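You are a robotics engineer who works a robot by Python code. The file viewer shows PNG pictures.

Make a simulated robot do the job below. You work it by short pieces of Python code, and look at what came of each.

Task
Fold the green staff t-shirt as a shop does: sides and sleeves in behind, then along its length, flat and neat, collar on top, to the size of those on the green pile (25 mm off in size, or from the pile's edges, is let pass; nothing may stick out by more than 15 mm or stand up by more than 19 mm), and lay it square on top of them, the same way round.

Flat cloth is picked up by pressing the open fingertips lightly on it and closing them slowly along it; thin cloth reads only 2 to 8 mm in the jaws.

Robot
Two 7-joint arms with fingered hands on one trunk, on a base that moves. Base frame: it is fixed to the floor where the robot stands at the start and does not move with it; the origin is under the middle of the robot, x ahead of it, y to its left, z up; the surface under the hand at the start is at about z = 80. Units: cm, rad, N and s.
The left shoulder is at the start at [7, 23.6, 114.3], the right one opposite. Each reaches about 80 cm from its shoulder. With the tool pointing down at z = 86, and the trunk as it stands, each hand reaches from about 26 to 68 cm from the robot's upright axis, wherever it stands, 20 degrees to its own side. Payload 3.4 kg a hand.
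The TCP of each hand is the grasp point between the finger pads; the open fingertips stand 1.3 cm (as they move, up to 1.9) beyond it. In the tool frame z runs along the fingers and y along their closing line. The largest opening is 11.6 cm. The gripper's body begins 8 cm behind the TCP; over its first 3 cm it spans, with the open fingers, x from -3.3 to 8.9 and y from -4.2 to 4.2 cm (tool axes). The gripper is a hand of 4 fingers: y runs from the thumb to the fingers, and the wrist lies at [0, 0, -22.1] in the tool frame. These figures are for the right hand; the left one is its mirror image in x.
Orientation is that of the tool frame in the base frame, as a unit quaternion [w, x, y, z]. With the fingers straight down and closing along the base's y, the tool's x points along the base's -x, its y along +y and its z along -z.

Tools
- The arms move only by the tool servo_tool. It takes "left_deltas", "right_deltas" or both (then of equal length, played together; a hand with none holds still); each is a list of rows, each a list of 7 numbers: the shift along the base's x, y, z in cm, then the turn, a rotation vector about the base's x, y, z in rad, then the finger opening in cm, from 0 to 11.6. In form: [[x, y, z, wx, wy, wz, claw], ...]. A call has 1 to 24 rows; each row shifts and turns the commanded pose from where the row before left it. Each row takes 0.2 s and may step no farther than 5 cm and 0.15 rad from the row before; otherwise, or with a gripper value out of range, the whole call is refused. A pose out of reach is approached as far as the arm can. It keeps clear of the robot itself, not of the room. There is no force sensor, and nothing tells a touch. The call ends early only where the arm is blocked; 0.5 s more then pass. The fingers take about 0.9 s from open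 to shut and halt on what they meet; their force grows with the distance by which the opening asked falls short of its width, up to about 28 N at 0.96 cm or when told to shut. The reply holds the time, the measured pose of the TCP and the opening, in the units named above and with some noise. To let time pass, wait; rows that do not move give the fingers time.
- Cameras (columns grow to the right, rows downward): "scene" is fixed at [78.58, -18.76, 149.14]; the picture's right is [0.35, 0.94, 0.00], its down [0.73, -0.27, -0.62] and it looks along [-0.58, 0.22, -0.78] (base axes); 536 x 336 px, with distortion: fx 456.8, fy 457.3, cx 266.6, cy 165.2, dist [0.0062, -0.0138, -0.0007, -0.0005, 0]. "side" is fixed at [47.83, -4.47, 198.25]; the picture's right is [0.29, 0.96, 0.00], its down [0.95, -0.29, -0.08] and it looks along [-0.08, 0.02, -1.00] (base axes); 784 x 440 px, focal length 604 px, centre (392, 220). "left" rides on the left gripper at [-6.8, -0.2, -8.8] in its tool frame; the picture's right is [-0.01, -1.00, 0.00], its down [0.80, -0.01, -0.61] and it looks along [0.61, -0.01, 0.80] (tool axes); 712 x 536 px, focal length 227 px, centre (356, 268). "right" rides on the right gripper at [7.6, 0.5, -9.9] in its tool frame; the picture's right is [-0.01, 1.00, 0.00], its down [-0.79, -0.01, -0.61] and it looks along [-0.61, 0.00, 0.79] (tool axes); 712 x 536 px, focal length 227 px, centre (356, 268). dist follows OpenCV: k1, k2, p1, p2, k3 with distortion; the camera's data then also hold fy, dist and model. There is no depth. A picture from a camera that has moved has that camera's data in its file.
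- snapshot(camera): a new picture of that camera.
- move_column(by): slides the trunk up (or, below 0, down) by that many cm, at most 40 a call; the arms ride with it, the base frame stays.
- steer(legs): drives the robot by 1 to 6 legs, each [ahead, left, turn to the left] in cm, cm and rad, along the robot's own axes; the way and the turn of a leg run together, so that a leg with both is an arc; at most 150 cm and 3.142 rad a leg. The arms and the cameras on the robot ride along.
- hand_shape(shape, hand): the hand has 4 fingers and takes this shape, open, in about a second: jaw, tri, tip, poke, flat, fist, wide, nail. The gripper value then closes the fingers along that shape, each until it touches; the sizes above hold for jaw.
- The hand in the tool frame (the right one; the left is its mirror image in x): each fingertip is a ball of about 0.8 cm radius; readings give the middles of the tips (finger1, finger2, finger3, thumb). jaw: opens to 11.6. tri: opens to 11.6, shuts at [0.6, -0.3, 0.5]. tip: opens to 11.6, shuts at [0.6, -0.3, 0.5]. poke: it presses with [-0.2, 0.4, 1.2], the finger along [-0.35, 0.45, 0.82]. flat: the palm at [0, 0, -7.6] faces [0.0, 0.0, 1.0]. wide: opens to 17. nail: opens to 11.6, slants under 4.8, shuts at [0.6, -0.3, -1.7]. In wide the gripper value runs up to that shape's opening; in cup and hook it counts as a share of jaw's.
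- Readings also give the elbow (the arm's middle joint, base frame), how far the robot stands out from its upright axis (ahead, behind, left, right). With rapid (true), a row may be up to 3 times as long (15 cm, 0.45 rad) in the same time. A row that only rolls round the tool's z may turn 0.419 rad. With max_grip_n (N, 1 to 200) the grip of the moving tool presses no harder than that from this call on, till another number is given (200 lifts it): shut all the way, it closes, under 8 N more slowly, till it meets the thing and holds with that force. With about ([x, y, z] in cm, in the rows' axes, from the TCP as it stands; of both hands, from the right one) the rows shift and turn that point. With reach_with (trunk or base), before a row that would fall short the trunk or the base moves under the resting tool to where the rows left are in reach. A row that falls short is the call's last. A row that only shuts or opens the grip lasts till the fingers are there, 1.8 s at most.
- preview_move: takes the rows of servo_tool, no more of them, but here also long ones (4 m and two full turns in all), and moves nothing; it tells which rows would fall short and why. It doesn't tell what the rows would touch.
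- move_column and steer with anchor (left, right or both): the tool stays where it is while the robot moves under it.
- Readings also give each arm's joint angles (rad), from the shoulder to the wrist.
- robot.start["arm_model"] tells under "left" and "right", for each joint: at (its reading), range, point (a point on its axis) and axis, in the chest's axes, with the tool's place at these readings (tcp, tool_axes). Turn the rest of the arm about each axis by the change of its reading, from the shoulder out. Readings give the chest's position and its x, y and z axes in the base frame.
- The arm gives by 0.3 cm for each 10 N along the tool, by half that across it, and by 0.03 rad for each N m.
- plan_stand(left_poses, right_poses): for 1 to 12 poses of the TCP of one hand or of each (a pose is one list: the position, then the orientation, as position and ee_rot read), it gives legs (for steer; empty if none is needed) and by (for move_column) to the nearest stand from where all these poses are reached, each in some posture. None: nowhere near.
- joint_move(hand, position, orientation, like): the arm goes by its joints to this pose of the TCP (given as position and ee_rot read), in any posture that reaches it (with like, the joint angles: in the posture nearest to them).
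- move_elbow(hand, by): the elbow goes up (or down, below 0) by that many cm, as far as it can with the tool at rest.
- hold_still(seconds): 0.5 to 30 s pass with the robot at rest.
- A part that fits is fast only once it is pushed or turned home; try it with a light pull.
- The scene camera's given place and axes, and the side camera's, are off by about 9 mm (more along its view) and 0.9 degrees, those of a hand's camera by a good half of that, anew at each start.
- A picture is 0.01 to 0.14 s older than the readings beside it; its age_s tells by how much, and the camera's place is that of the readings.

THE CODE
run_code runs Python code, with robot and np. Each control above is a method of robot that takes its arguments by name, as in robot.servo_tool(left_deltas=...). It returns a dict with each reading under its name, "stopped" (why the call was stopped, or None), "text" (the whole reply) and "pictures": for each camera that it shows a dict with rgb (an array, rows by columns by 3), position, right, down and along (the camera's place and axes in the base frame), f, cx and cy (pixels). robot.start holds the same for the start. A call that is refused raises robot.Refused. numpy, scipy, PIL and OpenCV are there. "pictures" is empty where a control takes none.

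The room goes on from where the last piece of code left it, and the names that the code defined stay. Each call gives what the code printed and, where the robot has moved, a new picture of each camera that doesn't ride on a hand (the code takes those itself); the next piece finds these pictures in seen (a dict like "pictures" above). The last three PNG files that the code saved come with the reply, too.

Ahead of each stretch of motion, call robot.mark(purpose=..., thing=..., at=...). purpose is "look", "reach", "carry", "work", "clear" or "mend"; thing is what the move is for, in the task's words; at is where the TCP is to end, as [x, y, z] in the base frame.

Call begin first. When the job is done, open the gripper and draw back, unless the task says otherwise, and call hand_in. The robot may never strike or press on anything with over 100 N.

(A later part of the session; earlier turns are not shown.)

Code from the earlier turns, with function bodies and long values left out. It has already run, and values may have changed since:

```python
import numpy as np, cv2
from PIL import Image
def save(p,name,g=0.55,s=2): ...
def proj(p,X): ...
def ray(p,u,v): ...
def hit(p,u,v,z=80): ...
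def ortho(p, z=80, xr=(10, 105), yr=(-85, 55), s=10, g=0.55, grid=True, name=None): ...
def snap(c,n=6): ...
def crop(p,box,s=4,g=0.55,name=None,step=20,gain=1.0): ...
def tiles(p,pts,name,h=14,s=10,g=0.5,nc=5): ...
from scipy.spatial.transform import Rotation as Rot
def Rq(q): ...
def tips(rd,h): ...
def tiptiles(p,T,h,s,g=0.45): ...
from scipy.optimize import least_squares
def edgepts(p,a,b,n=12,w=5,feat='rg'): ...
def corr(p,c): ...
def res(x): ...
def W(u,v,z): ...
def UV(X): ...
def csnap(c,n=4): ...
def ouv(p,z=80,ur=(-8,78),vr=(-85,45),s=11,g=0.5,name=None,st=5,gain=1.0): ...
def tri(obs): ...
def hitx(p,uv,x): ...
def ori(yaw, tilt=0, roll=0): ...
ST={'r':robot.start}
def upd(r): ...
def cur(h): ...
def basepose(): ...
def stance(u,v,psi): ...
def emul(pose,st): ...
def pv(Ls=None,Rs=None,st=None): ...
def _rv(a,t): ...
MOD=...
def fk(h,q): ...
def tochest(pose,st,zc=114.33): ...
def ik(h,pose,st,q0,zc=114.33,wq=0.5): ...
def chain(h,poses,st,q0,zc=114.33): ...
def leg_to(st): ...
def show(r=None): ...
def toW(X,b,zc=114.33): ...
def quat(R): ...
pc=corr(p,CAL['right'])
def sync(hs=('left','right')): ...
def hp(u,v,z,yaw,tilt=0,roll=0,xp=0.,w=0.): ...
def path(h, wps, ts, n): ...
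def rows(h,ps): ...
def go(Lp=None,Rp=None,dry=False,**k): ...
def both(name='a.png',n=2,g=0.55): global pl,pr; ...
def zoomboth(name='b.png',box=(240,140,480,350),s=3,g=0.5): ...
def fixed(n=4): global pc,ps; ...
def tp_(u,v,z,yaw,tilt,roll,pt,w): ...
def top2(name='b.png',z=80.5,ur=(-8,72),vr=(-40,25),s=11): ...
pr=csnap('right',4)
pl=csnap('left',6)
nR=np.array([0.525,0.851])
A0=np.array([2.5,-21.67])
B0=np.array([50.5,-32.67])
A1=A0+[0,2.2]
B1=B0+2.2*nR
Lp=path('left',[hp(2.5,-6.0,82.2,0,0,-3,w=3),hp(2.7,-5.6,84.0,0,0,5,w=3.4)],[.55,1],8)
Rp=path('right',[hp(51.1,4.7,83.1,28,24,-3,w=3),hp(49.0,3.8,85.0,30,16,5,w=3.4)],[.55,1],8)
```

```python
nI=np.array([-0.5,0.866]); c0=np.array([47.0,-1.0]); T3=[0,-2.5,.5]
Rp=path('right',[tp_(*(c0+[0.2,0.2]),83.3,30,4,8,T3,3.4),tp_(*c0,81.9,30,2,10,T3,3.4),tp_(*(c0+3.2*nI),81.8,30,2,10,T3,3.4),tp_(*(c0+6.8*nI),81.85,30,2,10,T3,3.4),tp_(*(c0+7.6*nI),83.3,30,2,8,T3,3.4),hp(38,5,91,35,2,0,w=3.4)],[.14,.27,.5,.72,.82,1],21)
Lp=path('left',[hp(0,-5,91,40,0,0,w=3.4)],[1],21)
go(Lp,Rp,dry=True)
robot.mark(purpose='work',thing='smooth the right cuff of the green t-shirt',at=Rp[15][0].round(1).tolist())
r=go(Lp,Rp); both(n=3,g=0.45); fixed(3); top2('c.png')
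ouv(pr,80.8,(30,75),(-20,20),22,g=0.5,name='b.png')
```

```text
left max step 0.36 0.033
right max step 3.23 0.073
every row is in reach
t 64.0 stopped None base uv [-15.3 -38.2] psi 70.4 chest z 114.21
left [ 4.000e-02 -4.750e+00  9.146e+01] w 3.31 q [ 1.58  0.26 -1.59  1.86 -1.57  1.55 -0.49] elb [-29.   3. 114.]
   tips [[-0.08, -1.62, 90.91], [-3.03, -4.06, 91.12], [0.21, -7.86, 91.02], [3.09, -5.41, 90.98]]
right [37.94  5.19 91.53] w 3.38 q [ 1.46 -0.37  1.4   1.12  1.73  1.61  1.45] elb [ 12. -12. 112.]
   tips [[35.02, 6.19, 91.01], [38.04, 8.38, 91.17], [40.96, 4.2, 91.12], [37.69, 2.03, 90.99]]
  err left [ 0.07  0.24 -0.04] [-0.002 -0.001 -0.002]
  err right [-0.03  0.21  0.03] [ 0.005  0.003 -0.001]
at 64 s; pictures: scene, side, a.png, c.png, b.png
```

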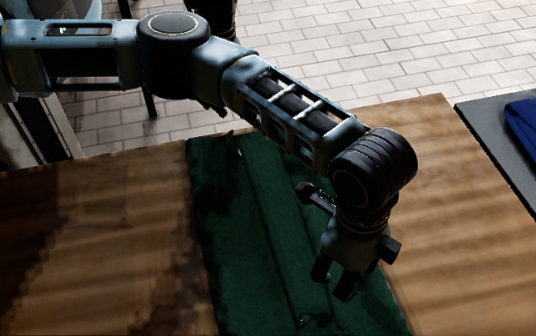

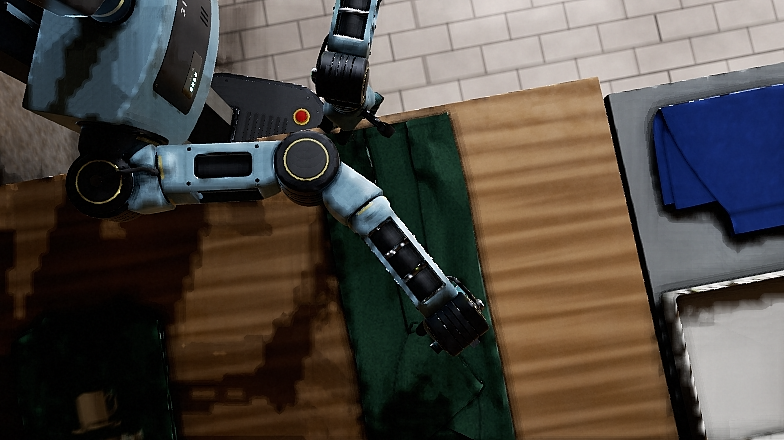

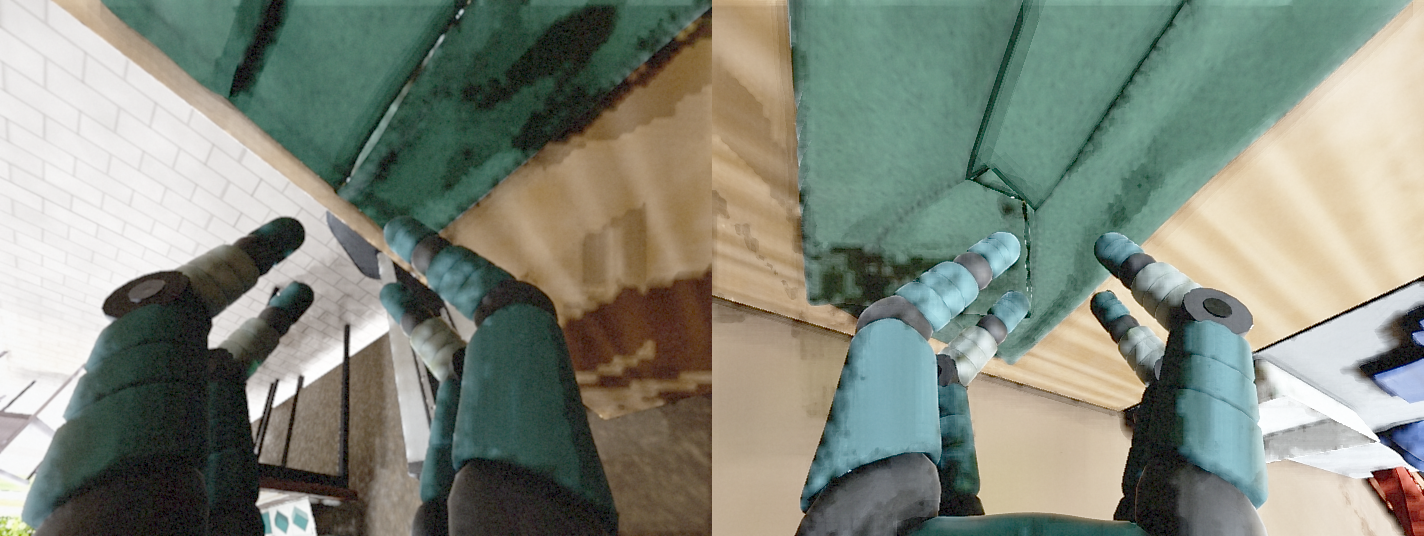

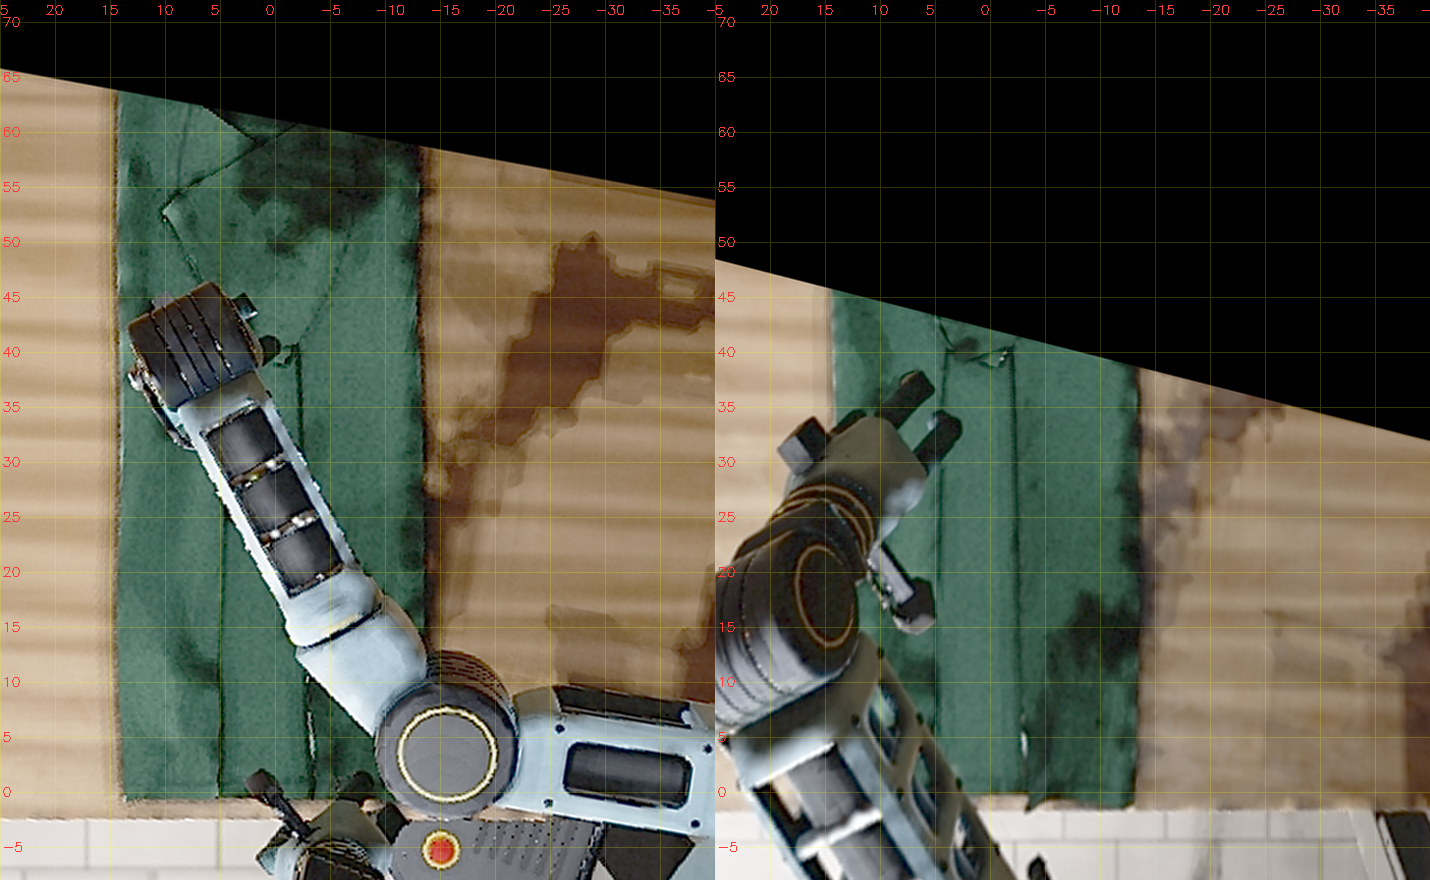

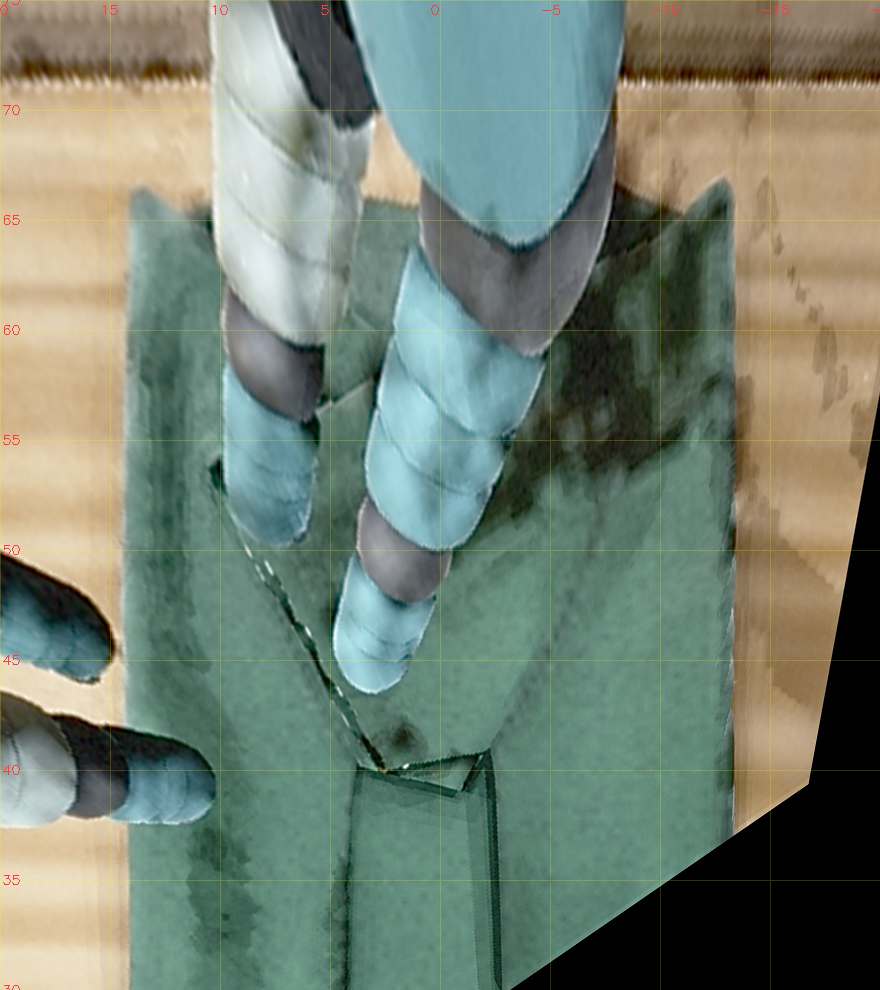

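```python
st=stance(-24.0,0.4,0)
b=basepose()
for h,v,q0 in(('left',11.3,[1.5,.9,-1.6,2.2,-1.6,1.5,1.3]),('right',-10.2,[1.5,.9,-1.6,2.2,-1.6,1.5,1.3])):
    chain(h,[hp(0.5,v,92,90),hp(0.5,v,81.3,90),hp(24,v,104,90,0,-15)],st,q0)
robot.mark(purpose='reach',thing='hem of the green t-shirt',at=W(0.5,11.3,82).round(1).tolist())
r=upd(robot.steer(legs=[leg_to(st)])); show(); sync()
both(n=3,g=0.48); fixed(5); top2('c.png',vr=(-25,25),s=13)
ouv(pr,82.6,(20,75),(-85,-35),18,name='b.png')
```

```text
left [ 1.85  0.73 -1.79  2.5  -1.44  1.4   1.74] err 1.22 elbow [ 28.  40. 120.] wrist [ 26.  10. 115.] d 23.7
left [ 1.39  0.77 -1.87  2.49 -1.99  1.42  1.77] err 0.01 elbow [ 28.  41. 110.] wrist [ 25.  11. 104.] d 24.2
left [ 2.02  0.65 -1.73  1.85 -1.44  1.49  1.19] err 0.00 elbow [ 28.  38. 124.] wrist [ 42.  11. 126.] d 39.3
right [ 1.81  0.72 -1.76  2.5  -1.46  1.42  1.75] err 1.11 elbow [ 29. -40. 119.] wrist [ 26. -10. 115.] d 23.7
right [ 1.39  0.75 -1.88  2.48 -1.99  1.42  1.78] err 0.01 elbow [ 28. -40. 110.] wrist [ 25. -11. 104.] d 24.4
right [ 2.02  0.64 -1.73  1.85 -1.44  1.49  1.19] err 0.00 elbow [ 28. -38. 124.] wrist [ 42. -11. 126.] d 39.4
t 68.6 stopped None base uv [-24.2   0.8] psi 0.3 chest z 114.26
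left [12.43 -1.64 91.47] w 3.31 q [ 1.58  0.26 -1.6   1.86 -1.57  1.54 -0.49] elb [ 10.  29. 114.]
   tips [[15.32, -0.44, 90.93], [12.01, 1.47, 91.12], [9.58, -2.89, 91.02], [12.88, -4.73, 91.0]]
right [ 34.98 -33.73  91.52] w 3.38 q [ 1.26 -0.3   1.02  1.12  2.05  1.78  1.51] elb [  9. -17. 108.]
   tips [[34.9, -30.66, 90.97], [38.01, -32.73, 91.15], [35.11, -36.92, 91.14], [31.93, -34.61, 90.99]]
at 69 s; pictures: scene, side, a.png, c.png, b.png
```

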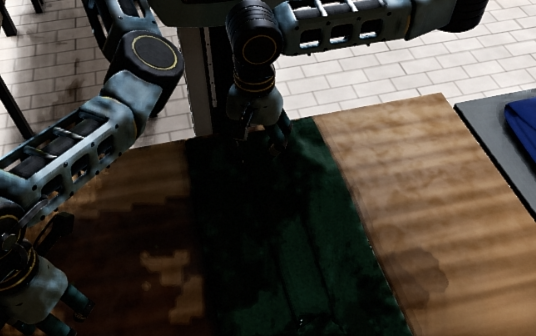

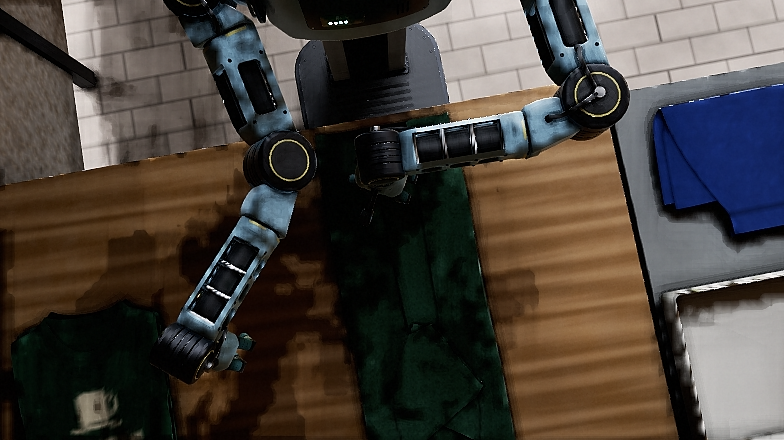

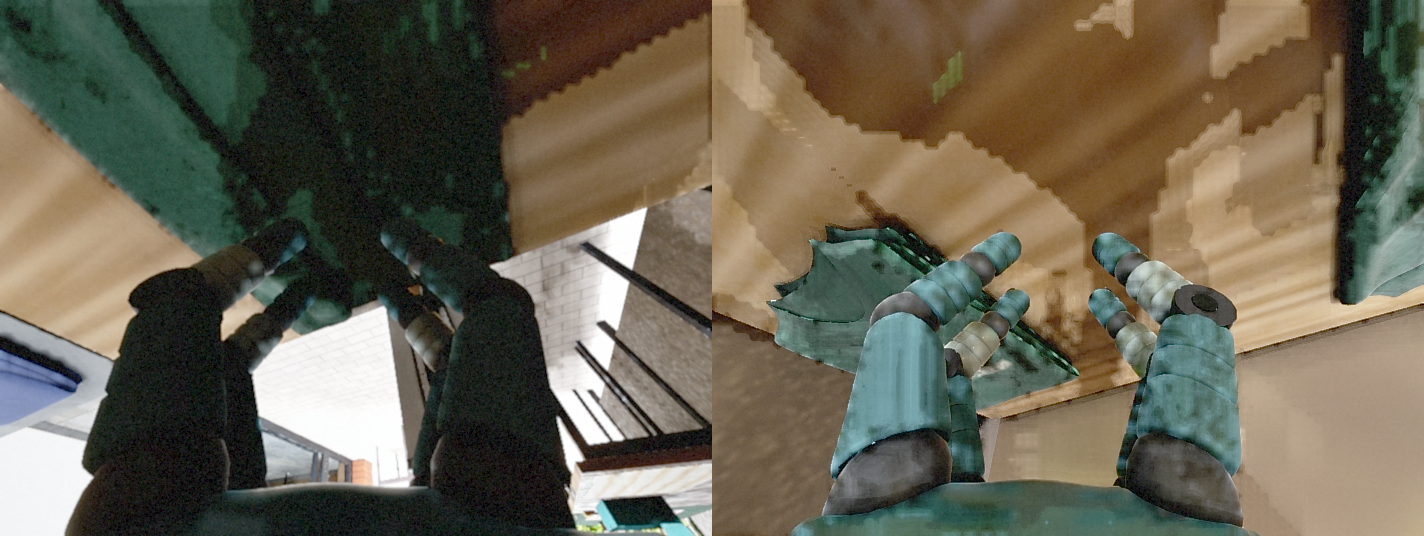

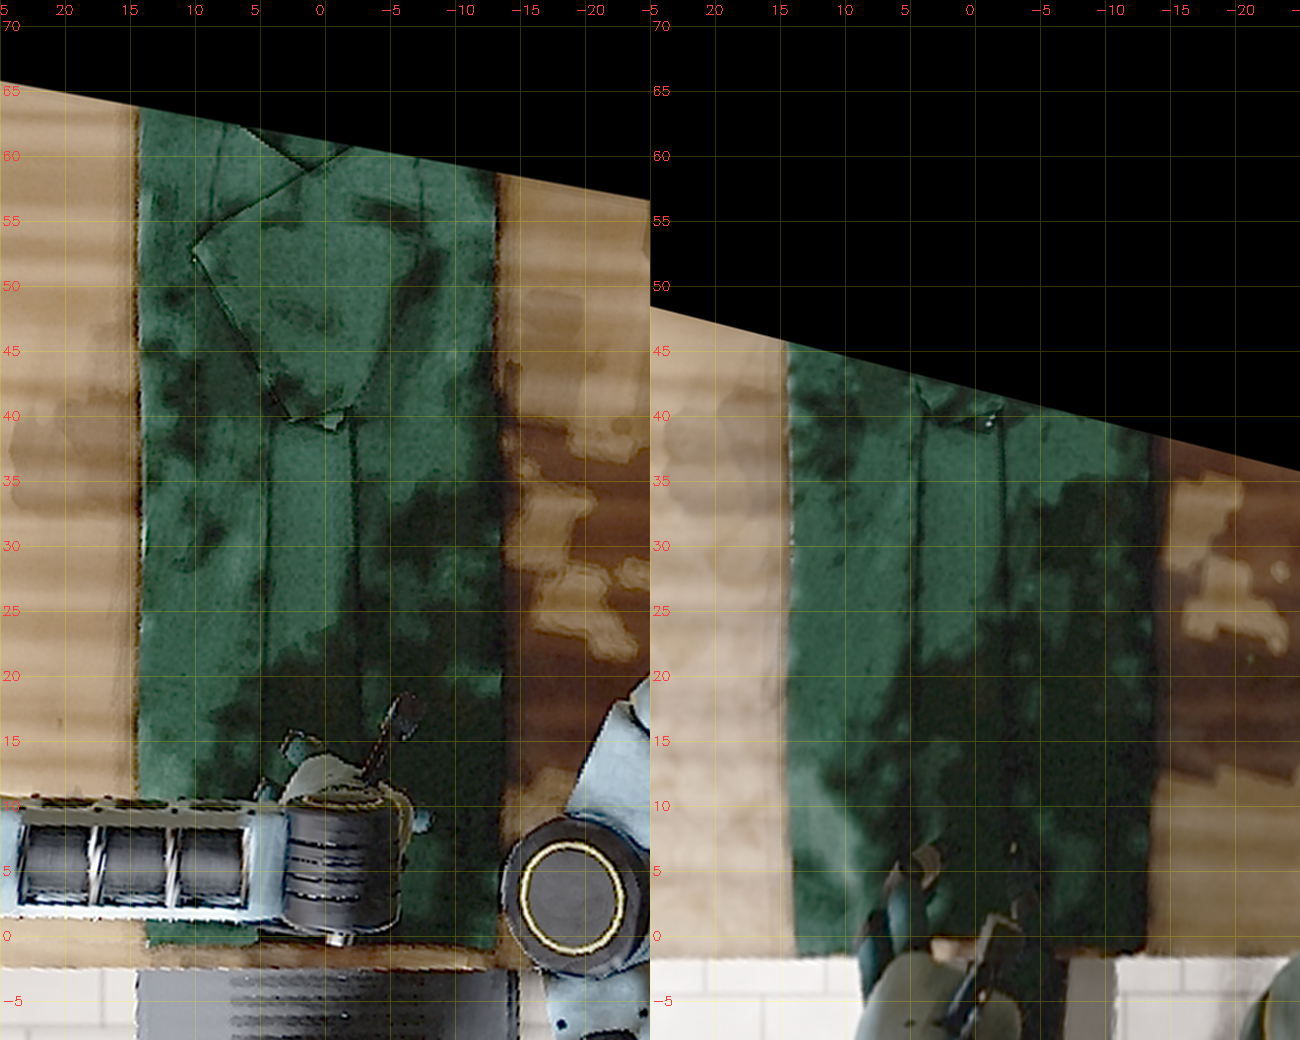

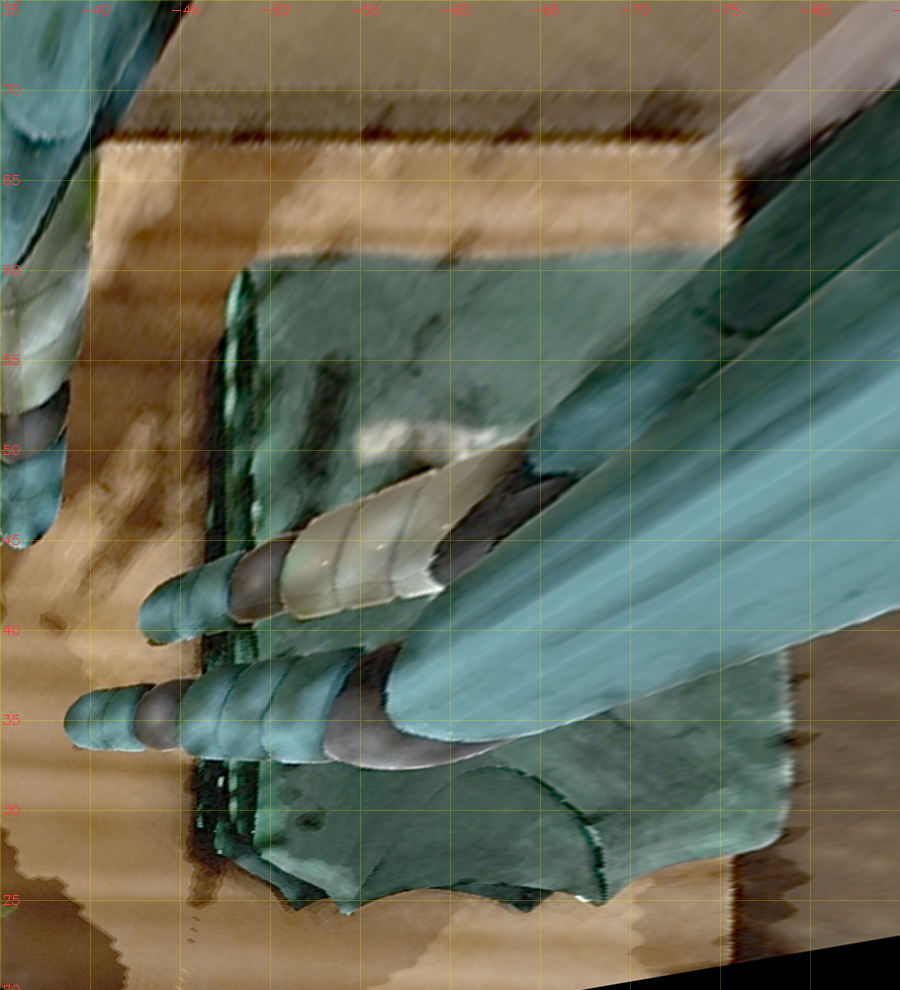

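```python
b=basepose()
tp=hp(4.5,-10.2,92,90,w=3.4)
q1,e,_=ik('right',tp,b,np.array([1.8,.7,-1.75,2.4,-1.46,1.42,1.75])); print(q1.round(2),e)
qa=np.array(ST['r']['right_joint angles'])
for t in np.linspace(0,1,9):
    a,B_,pts_,_=fk('right',qa+(q1-qa)*t); print(toW(a,b).round(0),toW(pts_[5],b).round(0),toW(pts_[3],b).round(0))
Lp=path('left',[hp(3.5,11.3,89,90,w=3.4)],[1],15)
go(Lp,None,dry=True)
```

```text
[ 1.81  0.8  -1.78  2.44 -1.48  1.42  1.63] 0.007996792812795658
[ 34. -34.  92.] [ 34. -33. 114.] [  9. -17. 108.]
[ 27. -50. 112.] [ 29. -35. 128.] [ 10. -20. 110.]
[ 12. -51. 133.] [ 21. -32. 139.] [ 10. -23. 112.]
[ -3. -38. 144.] [ 15. -25. 145.] [ 10. -26. 114.]
[-12. -19. 142.] [ 10. -17. 144.] [  9. -28. 116.]
[-12.  -5. 130.] [  7. -10. 139.] [  9. -31. 117.]
[ -7.   0. 115.] [  6.  -7. 131.] [  7. -34. 118.]
[  0.  -3. 102.] [  6.  -7. 123.] [  6. -37. 119.]
[  5. -10.  93.] [  5. -10. 115.] [  3. -40. 119.]
left max step 1.06 0.139
every row is in reach
at 69 s; pictures: scene, side
```

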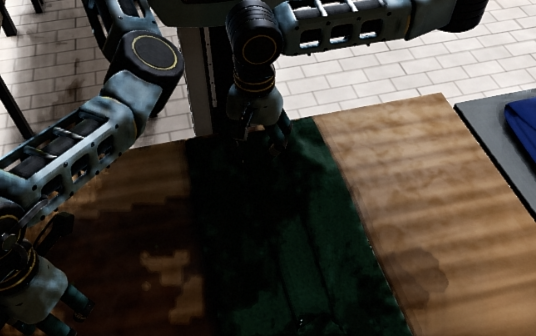

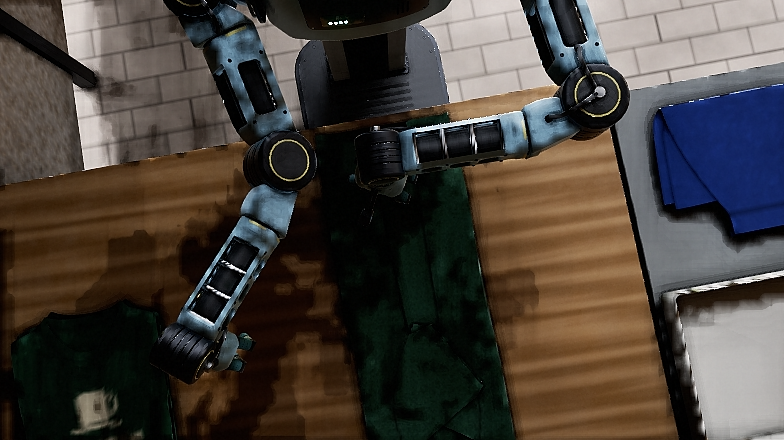

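```python
A=[hp(3.5,11.3,89,90),hp(1.5,11.3,81.3,90),hp(1.5,11.3,81.3,90),hp(24,11.3,104,90,0,-15)]
for nm,B in dict(direct=[hp(4,-10.2,89,90),hp(1.5,-10.2,81.3,90),hp(1.5,-10.2,81.3,90),hp(24,-10.2,104,90,0,-15)],
  viafwd=[hp(38,-18,88,20,20),hp(4,-10.2,87,90),hp(1.5,-10.2,81.3,90),hp(24,-10.2,104,90,0,-15)],
  viafwd2=[hp(45,-12,90,0,30),hp(4,-10.2,87,90),hp(1.5,-10.2,81.3,90),hp(24,-10.2,104,90,0,-15)]).items():
    print(nm,pv(A,B))
```

```text
direct right hand would fall short: row 1, 2, 3, 4 (row 1: the arm would meet the robot's body; short by 31.6 cm and 1.763 rad; another posture of the arm reaches the last pose; with reach_with the robot looks for a place from which the rows are in reach)
viafwd right hand would fall short: row 2, 3, 4 (row 2: the arm would meet the robot's body; short by 34.3 cm and 1.239 rad; another posture of the arm reaches the last pose; with reach_with the robot looks for a place from which the rows are in reach)
viafwd2 right hand would fall short: row 2, 3, 4 (row 2: the arm would meet the robot's body; short by 38.4 cm and 1.536 rad; another posture of the arm reaches the last pose; with reach_with the robot looks for a place from which the rows are in reach)
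at 69 s; pictures: scene, side
```

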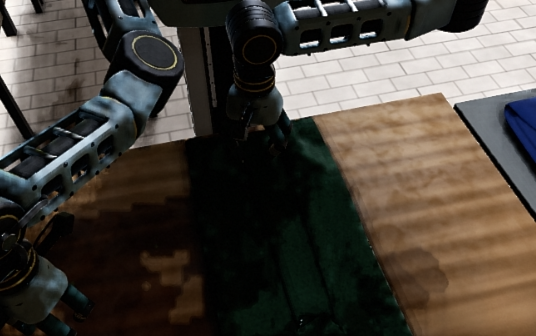

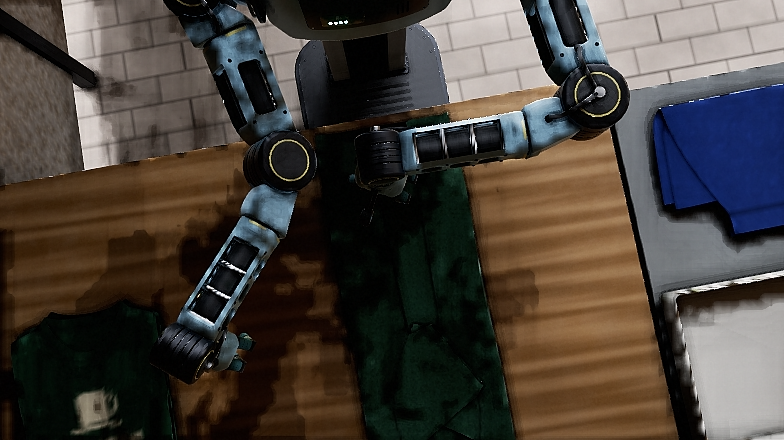

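```python
for tp in (hp(6,-11,94,90,w=3.4),):
  for q0 in ([1.8,.7,-1.75,2.4,1.66,-1.42,-1.5],):
    q1,e,_=ik('right',tp,b,np.array(q0)); print(q1.round(2),e)
    for t in np.linspace(0,1,9):
        a,B_,pts_,_=fk('right',qa+(q1-qa)*t); print(toW(a,b).round(0),toW(pts_[5],b).round(0),toW(pts_[3],b).round(0))
# null-space swing of the elbow with the tool at rest
pz=cur('right'); q=qa.copy()
for j3 in np.arange(1.0,-1.9,-0.3):
    p,R=tochest(pz,b); m=MOD['right']
    def f(x):
        a,B,pts,_=fk('right',x); return np.r_[(a-p)*3,Rot.from_matrix(B@R.T).as_rotvec()*90,(x[2]-j3)*50]
    s=least_squares(f,q); q=s.x; print(q.round(2),round(s.cost,3),toW(fk('right',q)[2][3],b).round(0))
```

```text
[ 1.82  0.84 -1.71  2.4   1.72 -1.48 -1.59] 0.0065921903613105305
[ 34. -34.  92.] [ 34. -33. 114.] [  9. -17. 108.]
[ 38. -50. 114.] [ 29. -36. 128.] [ 10. -20. 110.]
[ 31. -52. 143.] [ 22. -33. 139.] [ 10. -23. 112.]
[ 19. -37. 163.] [ 15. -26. 145.] [ 10. -26. 115.]
[  9. -13. 166.] [ 10. -18. 145.] [  9. -29. 116.]
[  6.   7. 152.] [  8. -12. 140.] [  8. -32. 118.]
[  8.  14. 129.] [  7.  -8. 133.] [  7. -35. 119.]
[  9.   5. 107.] [  7.  -8. 125.] [  5. -38. 119.]
[  6. -11.  94.] [  6. -11. 117.] [  3. -41. 119.]
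[ 1.26 -0.27  1.    1.06  2.08  1.78  1.55] 0.0 [  9. -18. 108.]
[ 1.13 -0.16  0.7   1.06  2.39  1.9   1.64] 0.0 [  8. -20. 105.]
[ 1.03 -0.    0.4   1.06  2.75  1.99  1.79] 0.0 [  8. -24. 103.]
[0.99 0.18 0.1  1.06 3.14 2.02 1.98] 0.0 [  7. -28. 102.]
[ 1.    0.36 -0.2   1.06  3.52  1.99  2.16] 0.0 [  6. -32. 103.]
[ 1.06  0.52 -0.5   1.06  3.86  1.91  2.3 ] 0.0 [  5. -35. 105.]
[ 1.17  0.64 -0.8   1.06  4.13  1.81  2.39] 0.0 [  5. -37. 107.]
[ 1.31  0.72 -1.1   1.06  4.36  1.7   2.45] 0.0 [  5. -39. 110.]
[ 1.46  0.76 -1.4   1.06  4.57  1.6   2.47] 0.0 [  4. -39. 113.]
[ 1.62  0.76 -1.7   1.06  4.76  1.49  2.48] 0.0 [  5. -39. 115.]
at 69 s; pictures: none, as the robot has not moved
```

```python
Lp=path('left',[hp(3.5,11.3,88,90,w=3.4)],[1],15)
Rp=path('right',[hp(35,-35,100,-30,25,w=3.4)],[1],15)
r=go(Lp,Rp)
if r:
    tp=hp(8,-12,96,90,w=3.4)
    q1,e,_=ik('right',tp,b,np.array([1.8,.7,-1.75,2.4,-1.46,1.42,1.75])); print(q1.round(2),e)
    robot.mark(purpose='reach',thing='right hem corner of the green t-shirt',at=W(1,-10.2,82).round(1).tolist())
    try:
        r=upd(robot.joint_move(hand='right',position=tp[0].tolist(),orientation=quat(tp[1]),like=q1.tolist())); show(); sync()
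    except robot.Refused as ex: print('refused',ex)
    both(n=3,g=0.48)
```

```text
t 73.0 stopped None base uv [-24.2   0.8] psi 0.3 chest z 114.18
left [ 3.57 11.26 88.42] w 3.33 q [ 1.49  0.77 -1.65  2.47 -1.71  1.54  1.7 ] elb [  4.  42. 112.]
   tips [[1.08, 13.18, 87.89], [1.08, 9.35, 88.07], [6.07, 9.41, 87.96], [6.02, 13.19, 87.95]]
right [ 34.76 -35.   100.5 ] w 3.38 q [ 1.06 -0.36  0.63  1.6   2.28  1.8   1.36] elb [  7. -14. 103.]
   tips [[34.72, -32.12, 99.29], [37.68, -33.74, 100.89], [35.15, -38.16, 100.89], [32.1, -36.31, 99.24]]
  err left [ 0.07 -0.04 -0.08] [ 0.003 -0.     0.004]
  err right [-0.07 -0.1   0.05] [-0.002  0.004  0.002]
[ 1.91  0.87 -1.74  2.34 -1.35  1.49  1.45] 0.005092807470548905
t 77.9 stopped None base uv [-24.2   0.8] psi 0.3 chest z 114.19
left [ 3.55 11.17 88.45] w 3.33 q [ 1.49  0.76 -1.65  2.46 -1.71  1.54  1.7 ] elb [  4.  41. 112.]
   tips [[1.07, 13.08, 87.92], [1.06, 9.25, 88.1], [6.05, 9.32, 87.99], [6.01, 13.1, 87.98]]
right [  7.99 -11.93  96.5 ] w 3.39 q [ 1.88  0.88 -1.69  2.36 -1.35  1.52  1.48] elb [  2. -42. 120.]
   tips [[5.51, -13.77, 96.04], [5.44, -10.03, 96.06], [10.54, -10.04, 96.03], [10.44, -13.97, 96.04]]
at 78 s; pictures: scene, side, a.png
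```

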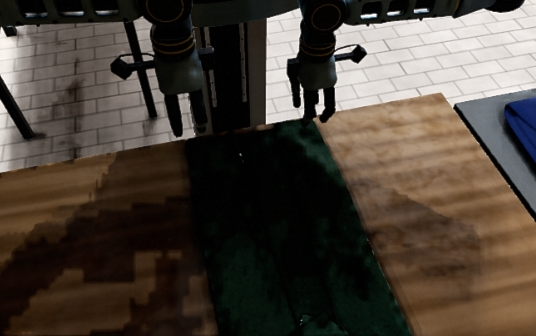

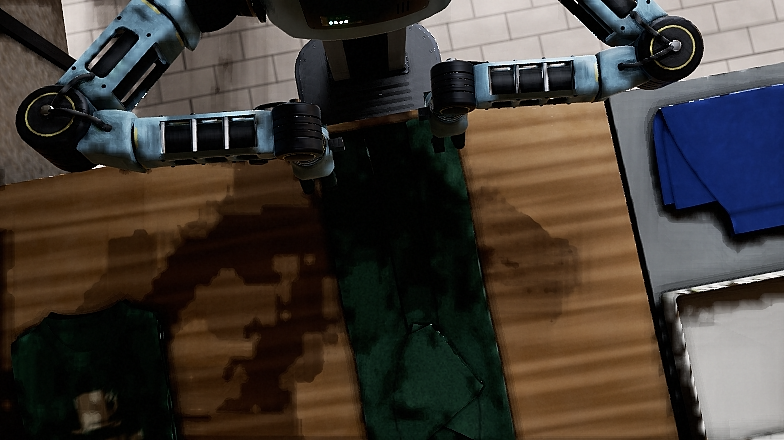

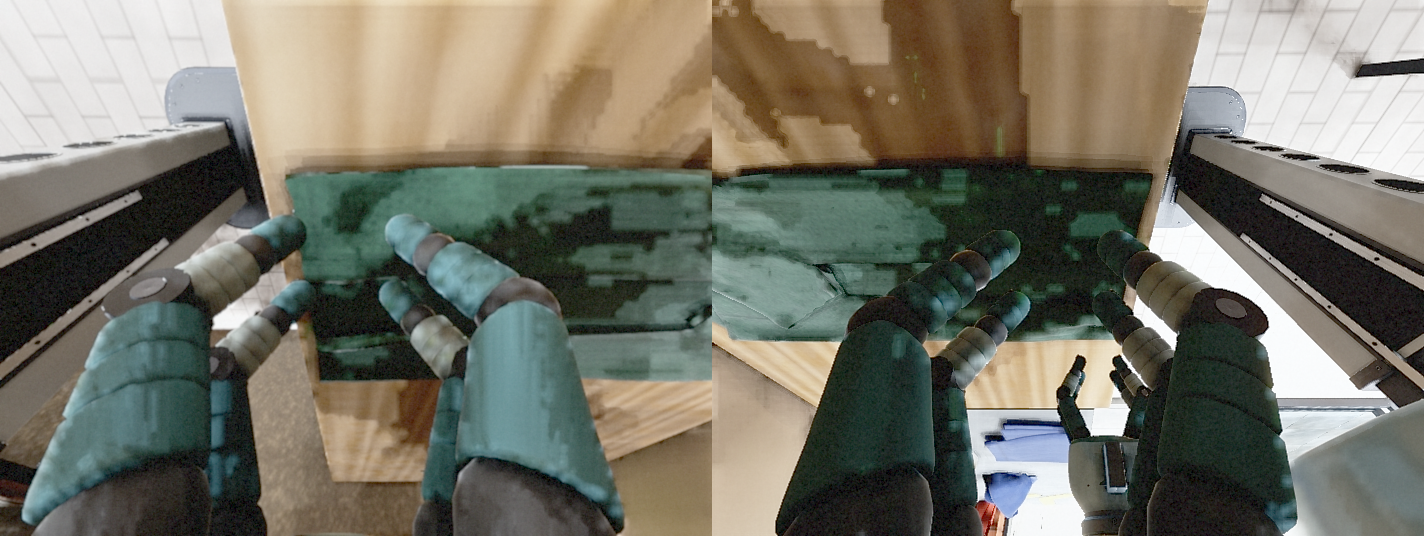

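```python
pl=csnap('left',6); pr=csnap('right',6); fixed(5)
Image.fromarray(np.vstack([ouv(pl,80.8,(-5,12),(-18,18),28,g=0.42,st=2),ouv(pr,80.8,(-5,12),(-18,18),28,g=0.35,st=2)])).save('a.png')
Image.fromarray(np.vstack([ouv(ps,80.8,(-5,12),(-18,18),28,g=0.35,st=2),ouv(pc,80.8,(-5,12),(-18,18),28,g=0.35,st=2)])).save('b.png')
print(UV(tri([(pl,(285,175)),(pc,(313,119))])[0]).round(2))
```

```text
[-0.65 13.75 80.78]
at 78 s; pictures: a.png, b.png
```

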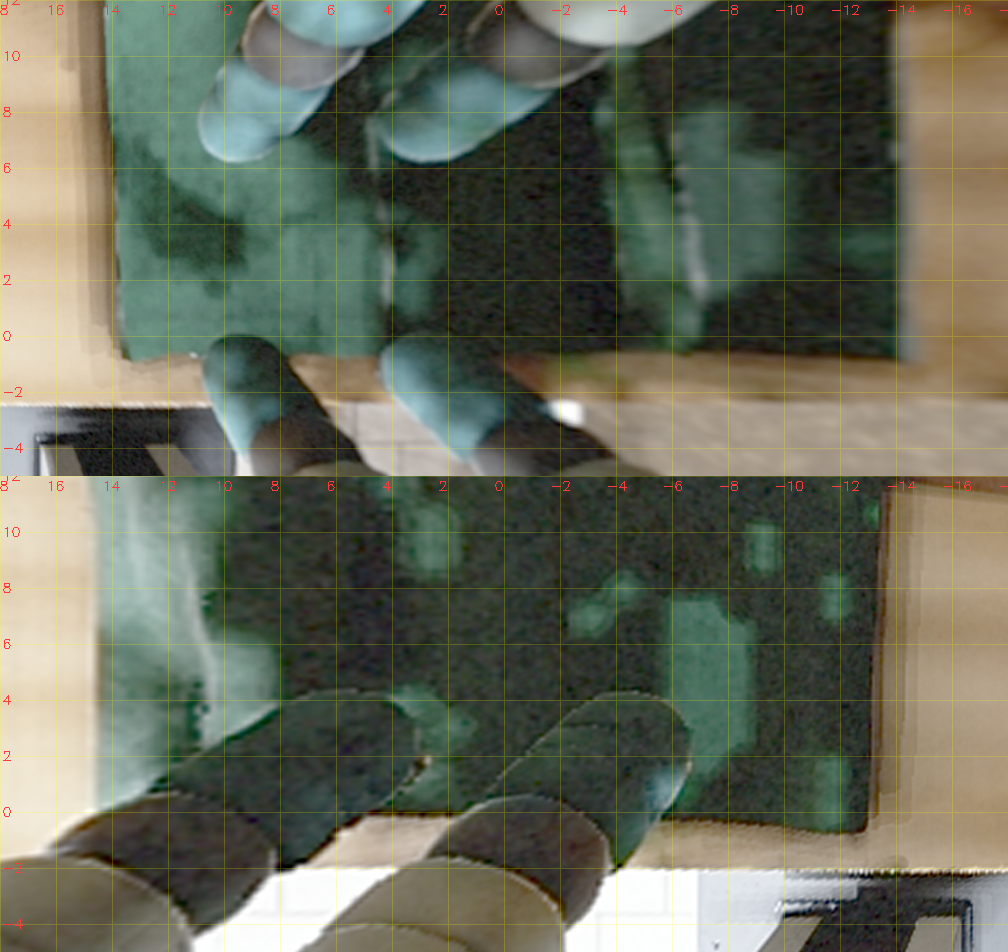

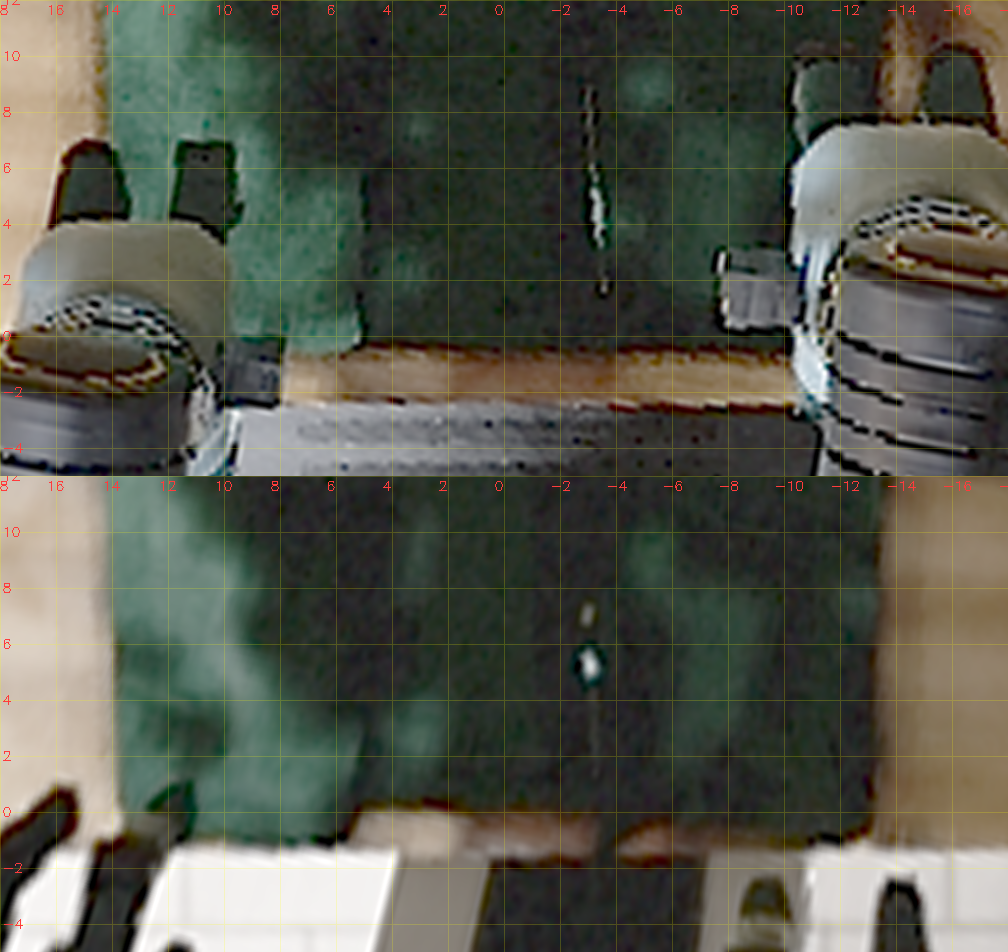

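```python
vL,vR=11.1,-9.7
Lp=path('left',[hp(2.2,vL,83.5,90,w=2.8),hp(2.2,vL,81.15,90,w=2.8)],[.65,1],11)
Rp=path('right',[hp(2.2,vR,83.5,90,w=2.8),hp(2.2,vR,81.15,90,w=2.8)],[.65,1],11)
robot.mark(purpose='reach',thing='hem corners of the green t-shirt',at=Lp[-1][0].round(1).tolist())
r=go(Lp,Rp); both(n=3,g=0.45)
```

```text
t 80.5 stopped None base uv [-24.2   0.8] psi 0.3 chest z 114.53
left [ 2.15 11.07 81.78] w 2.86 q [ 1.35  0.75 -1.82  2.43 -1.98  1.44  1.72] elb [  4.  41. 109.]
   tips [[-0.03, 12.98, 81.4], [0.0, 9.13, 81.34], [4.3, 9.19, 81.39], [4.37, 12.9, 81.24]]
right [ 2.11 -9.76 81.81] w 2.85 q [ 1.56  0.72 -2.01  2.45 -1.93  1.3   1.78] elb [  5. -39. 113.]
   tips [[0.07, -11.74, 81.4], [-0.03, -7.89, 81.38], [4.28, -7.88, 81.35], [4.34, -11.69, 81.36]]
  err left [-0.05 -0.02  0.13] [-0.005  0.003 -0.006]
  err right [-0.09 -0.05  0.16] [0.004 0.001 0.006]
at 81 s; pictures: scene, side, a.png
```

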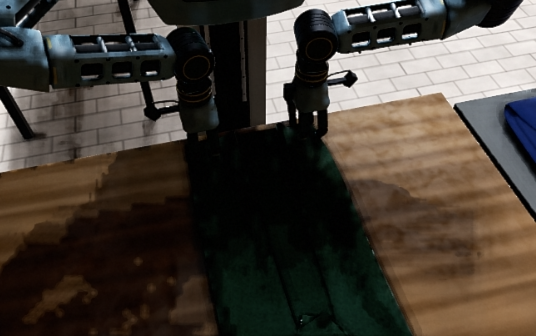

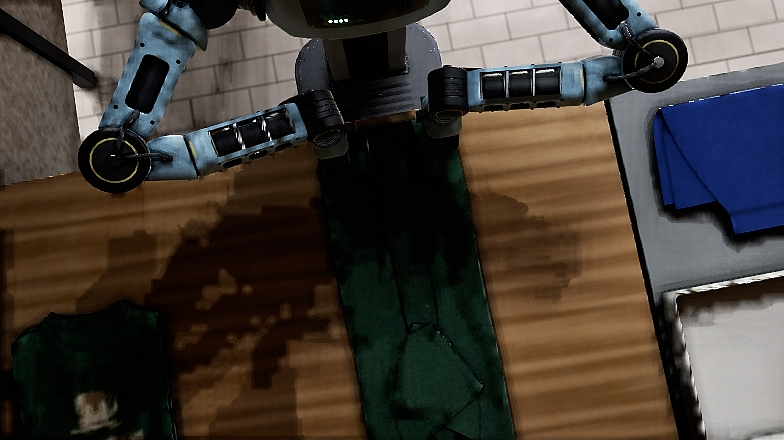

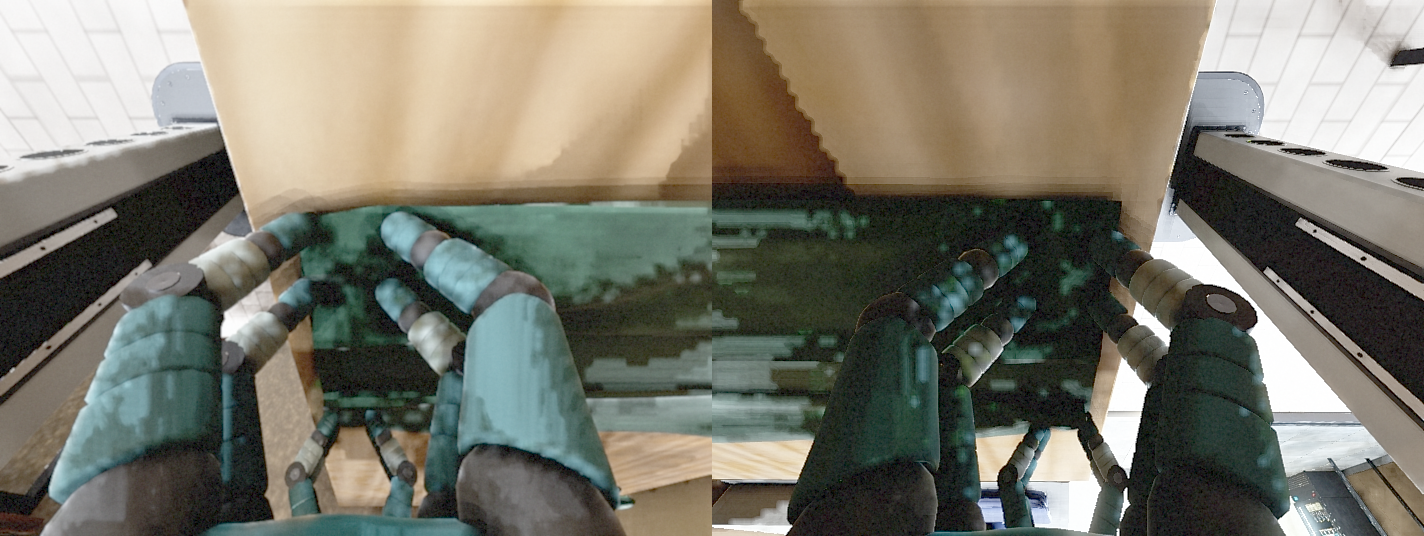

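```python
def closing(h,u0,v0,z,yaw,w0,du,dv,n=8,z1=None):
    out=[]; z1=z if z1 is None else z1
    for i in range(1,n+4):
        f=min(1,i/n); g=min(1,max(0,(i-1)/n))
        out.append(hp(u0+du*f,v0+dv*f,z+(z1-z)*f,yaw,w=w0*(1-g)))
    return out
Lp=closing('left',2.2,vL,81.05,90,2.8,2.0,0); Rp=closing('right',2.2,vR,81.05,90,2.8,2.0,0)
robot.mark(purpose='work',thing='pinch the hem of the green t-shirt',at=Lp[-1][0].round(1).tolist())
r=go(Lp,Rp); both(n=3,g=0.42,name='b.png')
Lp=path('left',[hp(7.5,vL+0.6,87,90)],[1],6); Rp=path('right',[hp(7.5,vR-0.2,87,90)],[1],6)
robot.mark(purpose='work',thing='fold the hem of the green t-shirt up to its shoulders',at=W(61,vL,84).round(1).tolist())
r=go(Lp,Rp); both(n=4,g=0.42)
```

```text
t 83.4 stopped None base uv [-24.2   0.8] psi 0.3 chest z 114.27
left [ 4.15 11.15 81.65] w 1.27 q [ 1.39  0.74 -1.82  2.37 -1.93  1.41  1.66] elb [  4.  41. 110.]
   tips [[3.61, 13.07, 81.57], [3.35, 9.23, 81.45], [4.92, 9.27, 81.46], [4.93, 13.06, 81.55]]
right [ 4.08 -9.69 81.68] w 1.36 q [ 1.6   0.72 -2.01  2.39 -1.88  1.27  1.71] elb [  5. -39. 114.]
   tips [[3.51, -11.57, 81.56], [3.26, -7.82, 81.52], [4.9, -7.73, 81.57], [5.06, -11.59, 81.51]]
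  err left [-0.05  0.05  0.1 ] [-0.003  0.003 -0.006]
  err right [-0.12  0.02  0.13] [0.004 0.001 0.006]
t 85.8 stopped None base uv [-24.2   0.8] psi 0.3 chest z 114.26
left [ 7.46 11.73 87.47] w 1.26 q [ 1.5   0.78 -1.68  2.34 -1.72  1.49  1.55] elb [  4.  42. 112.]
   tips [[6.93, 13.65, 87.39], [6.66, 9.81, 87.27], [8.14, 9.8, 87.39], [8.25, 13.65, 87.37]]
right [ 7.53 -9.99 87.41] w 1.33 q [ 1.71  0.77 -1.87  2.35 -1.65  1.35  1.57] elb [  5. -40. 116.]
   tips [[6.96, -11.87, 87.29], [6.7, -8.12, 87.25], [8.34, -8.03, 87.3], [8.51, -11.89, 87.24]]
  err left [-0.03  0.03 -0.03] [-0.003  0.003 -0.006]
  err right [ 0.01 -0.1  -0.09] [0.004 0.001 0.006]
at 86 s; pictures: scene, side, b.png, a.png
```

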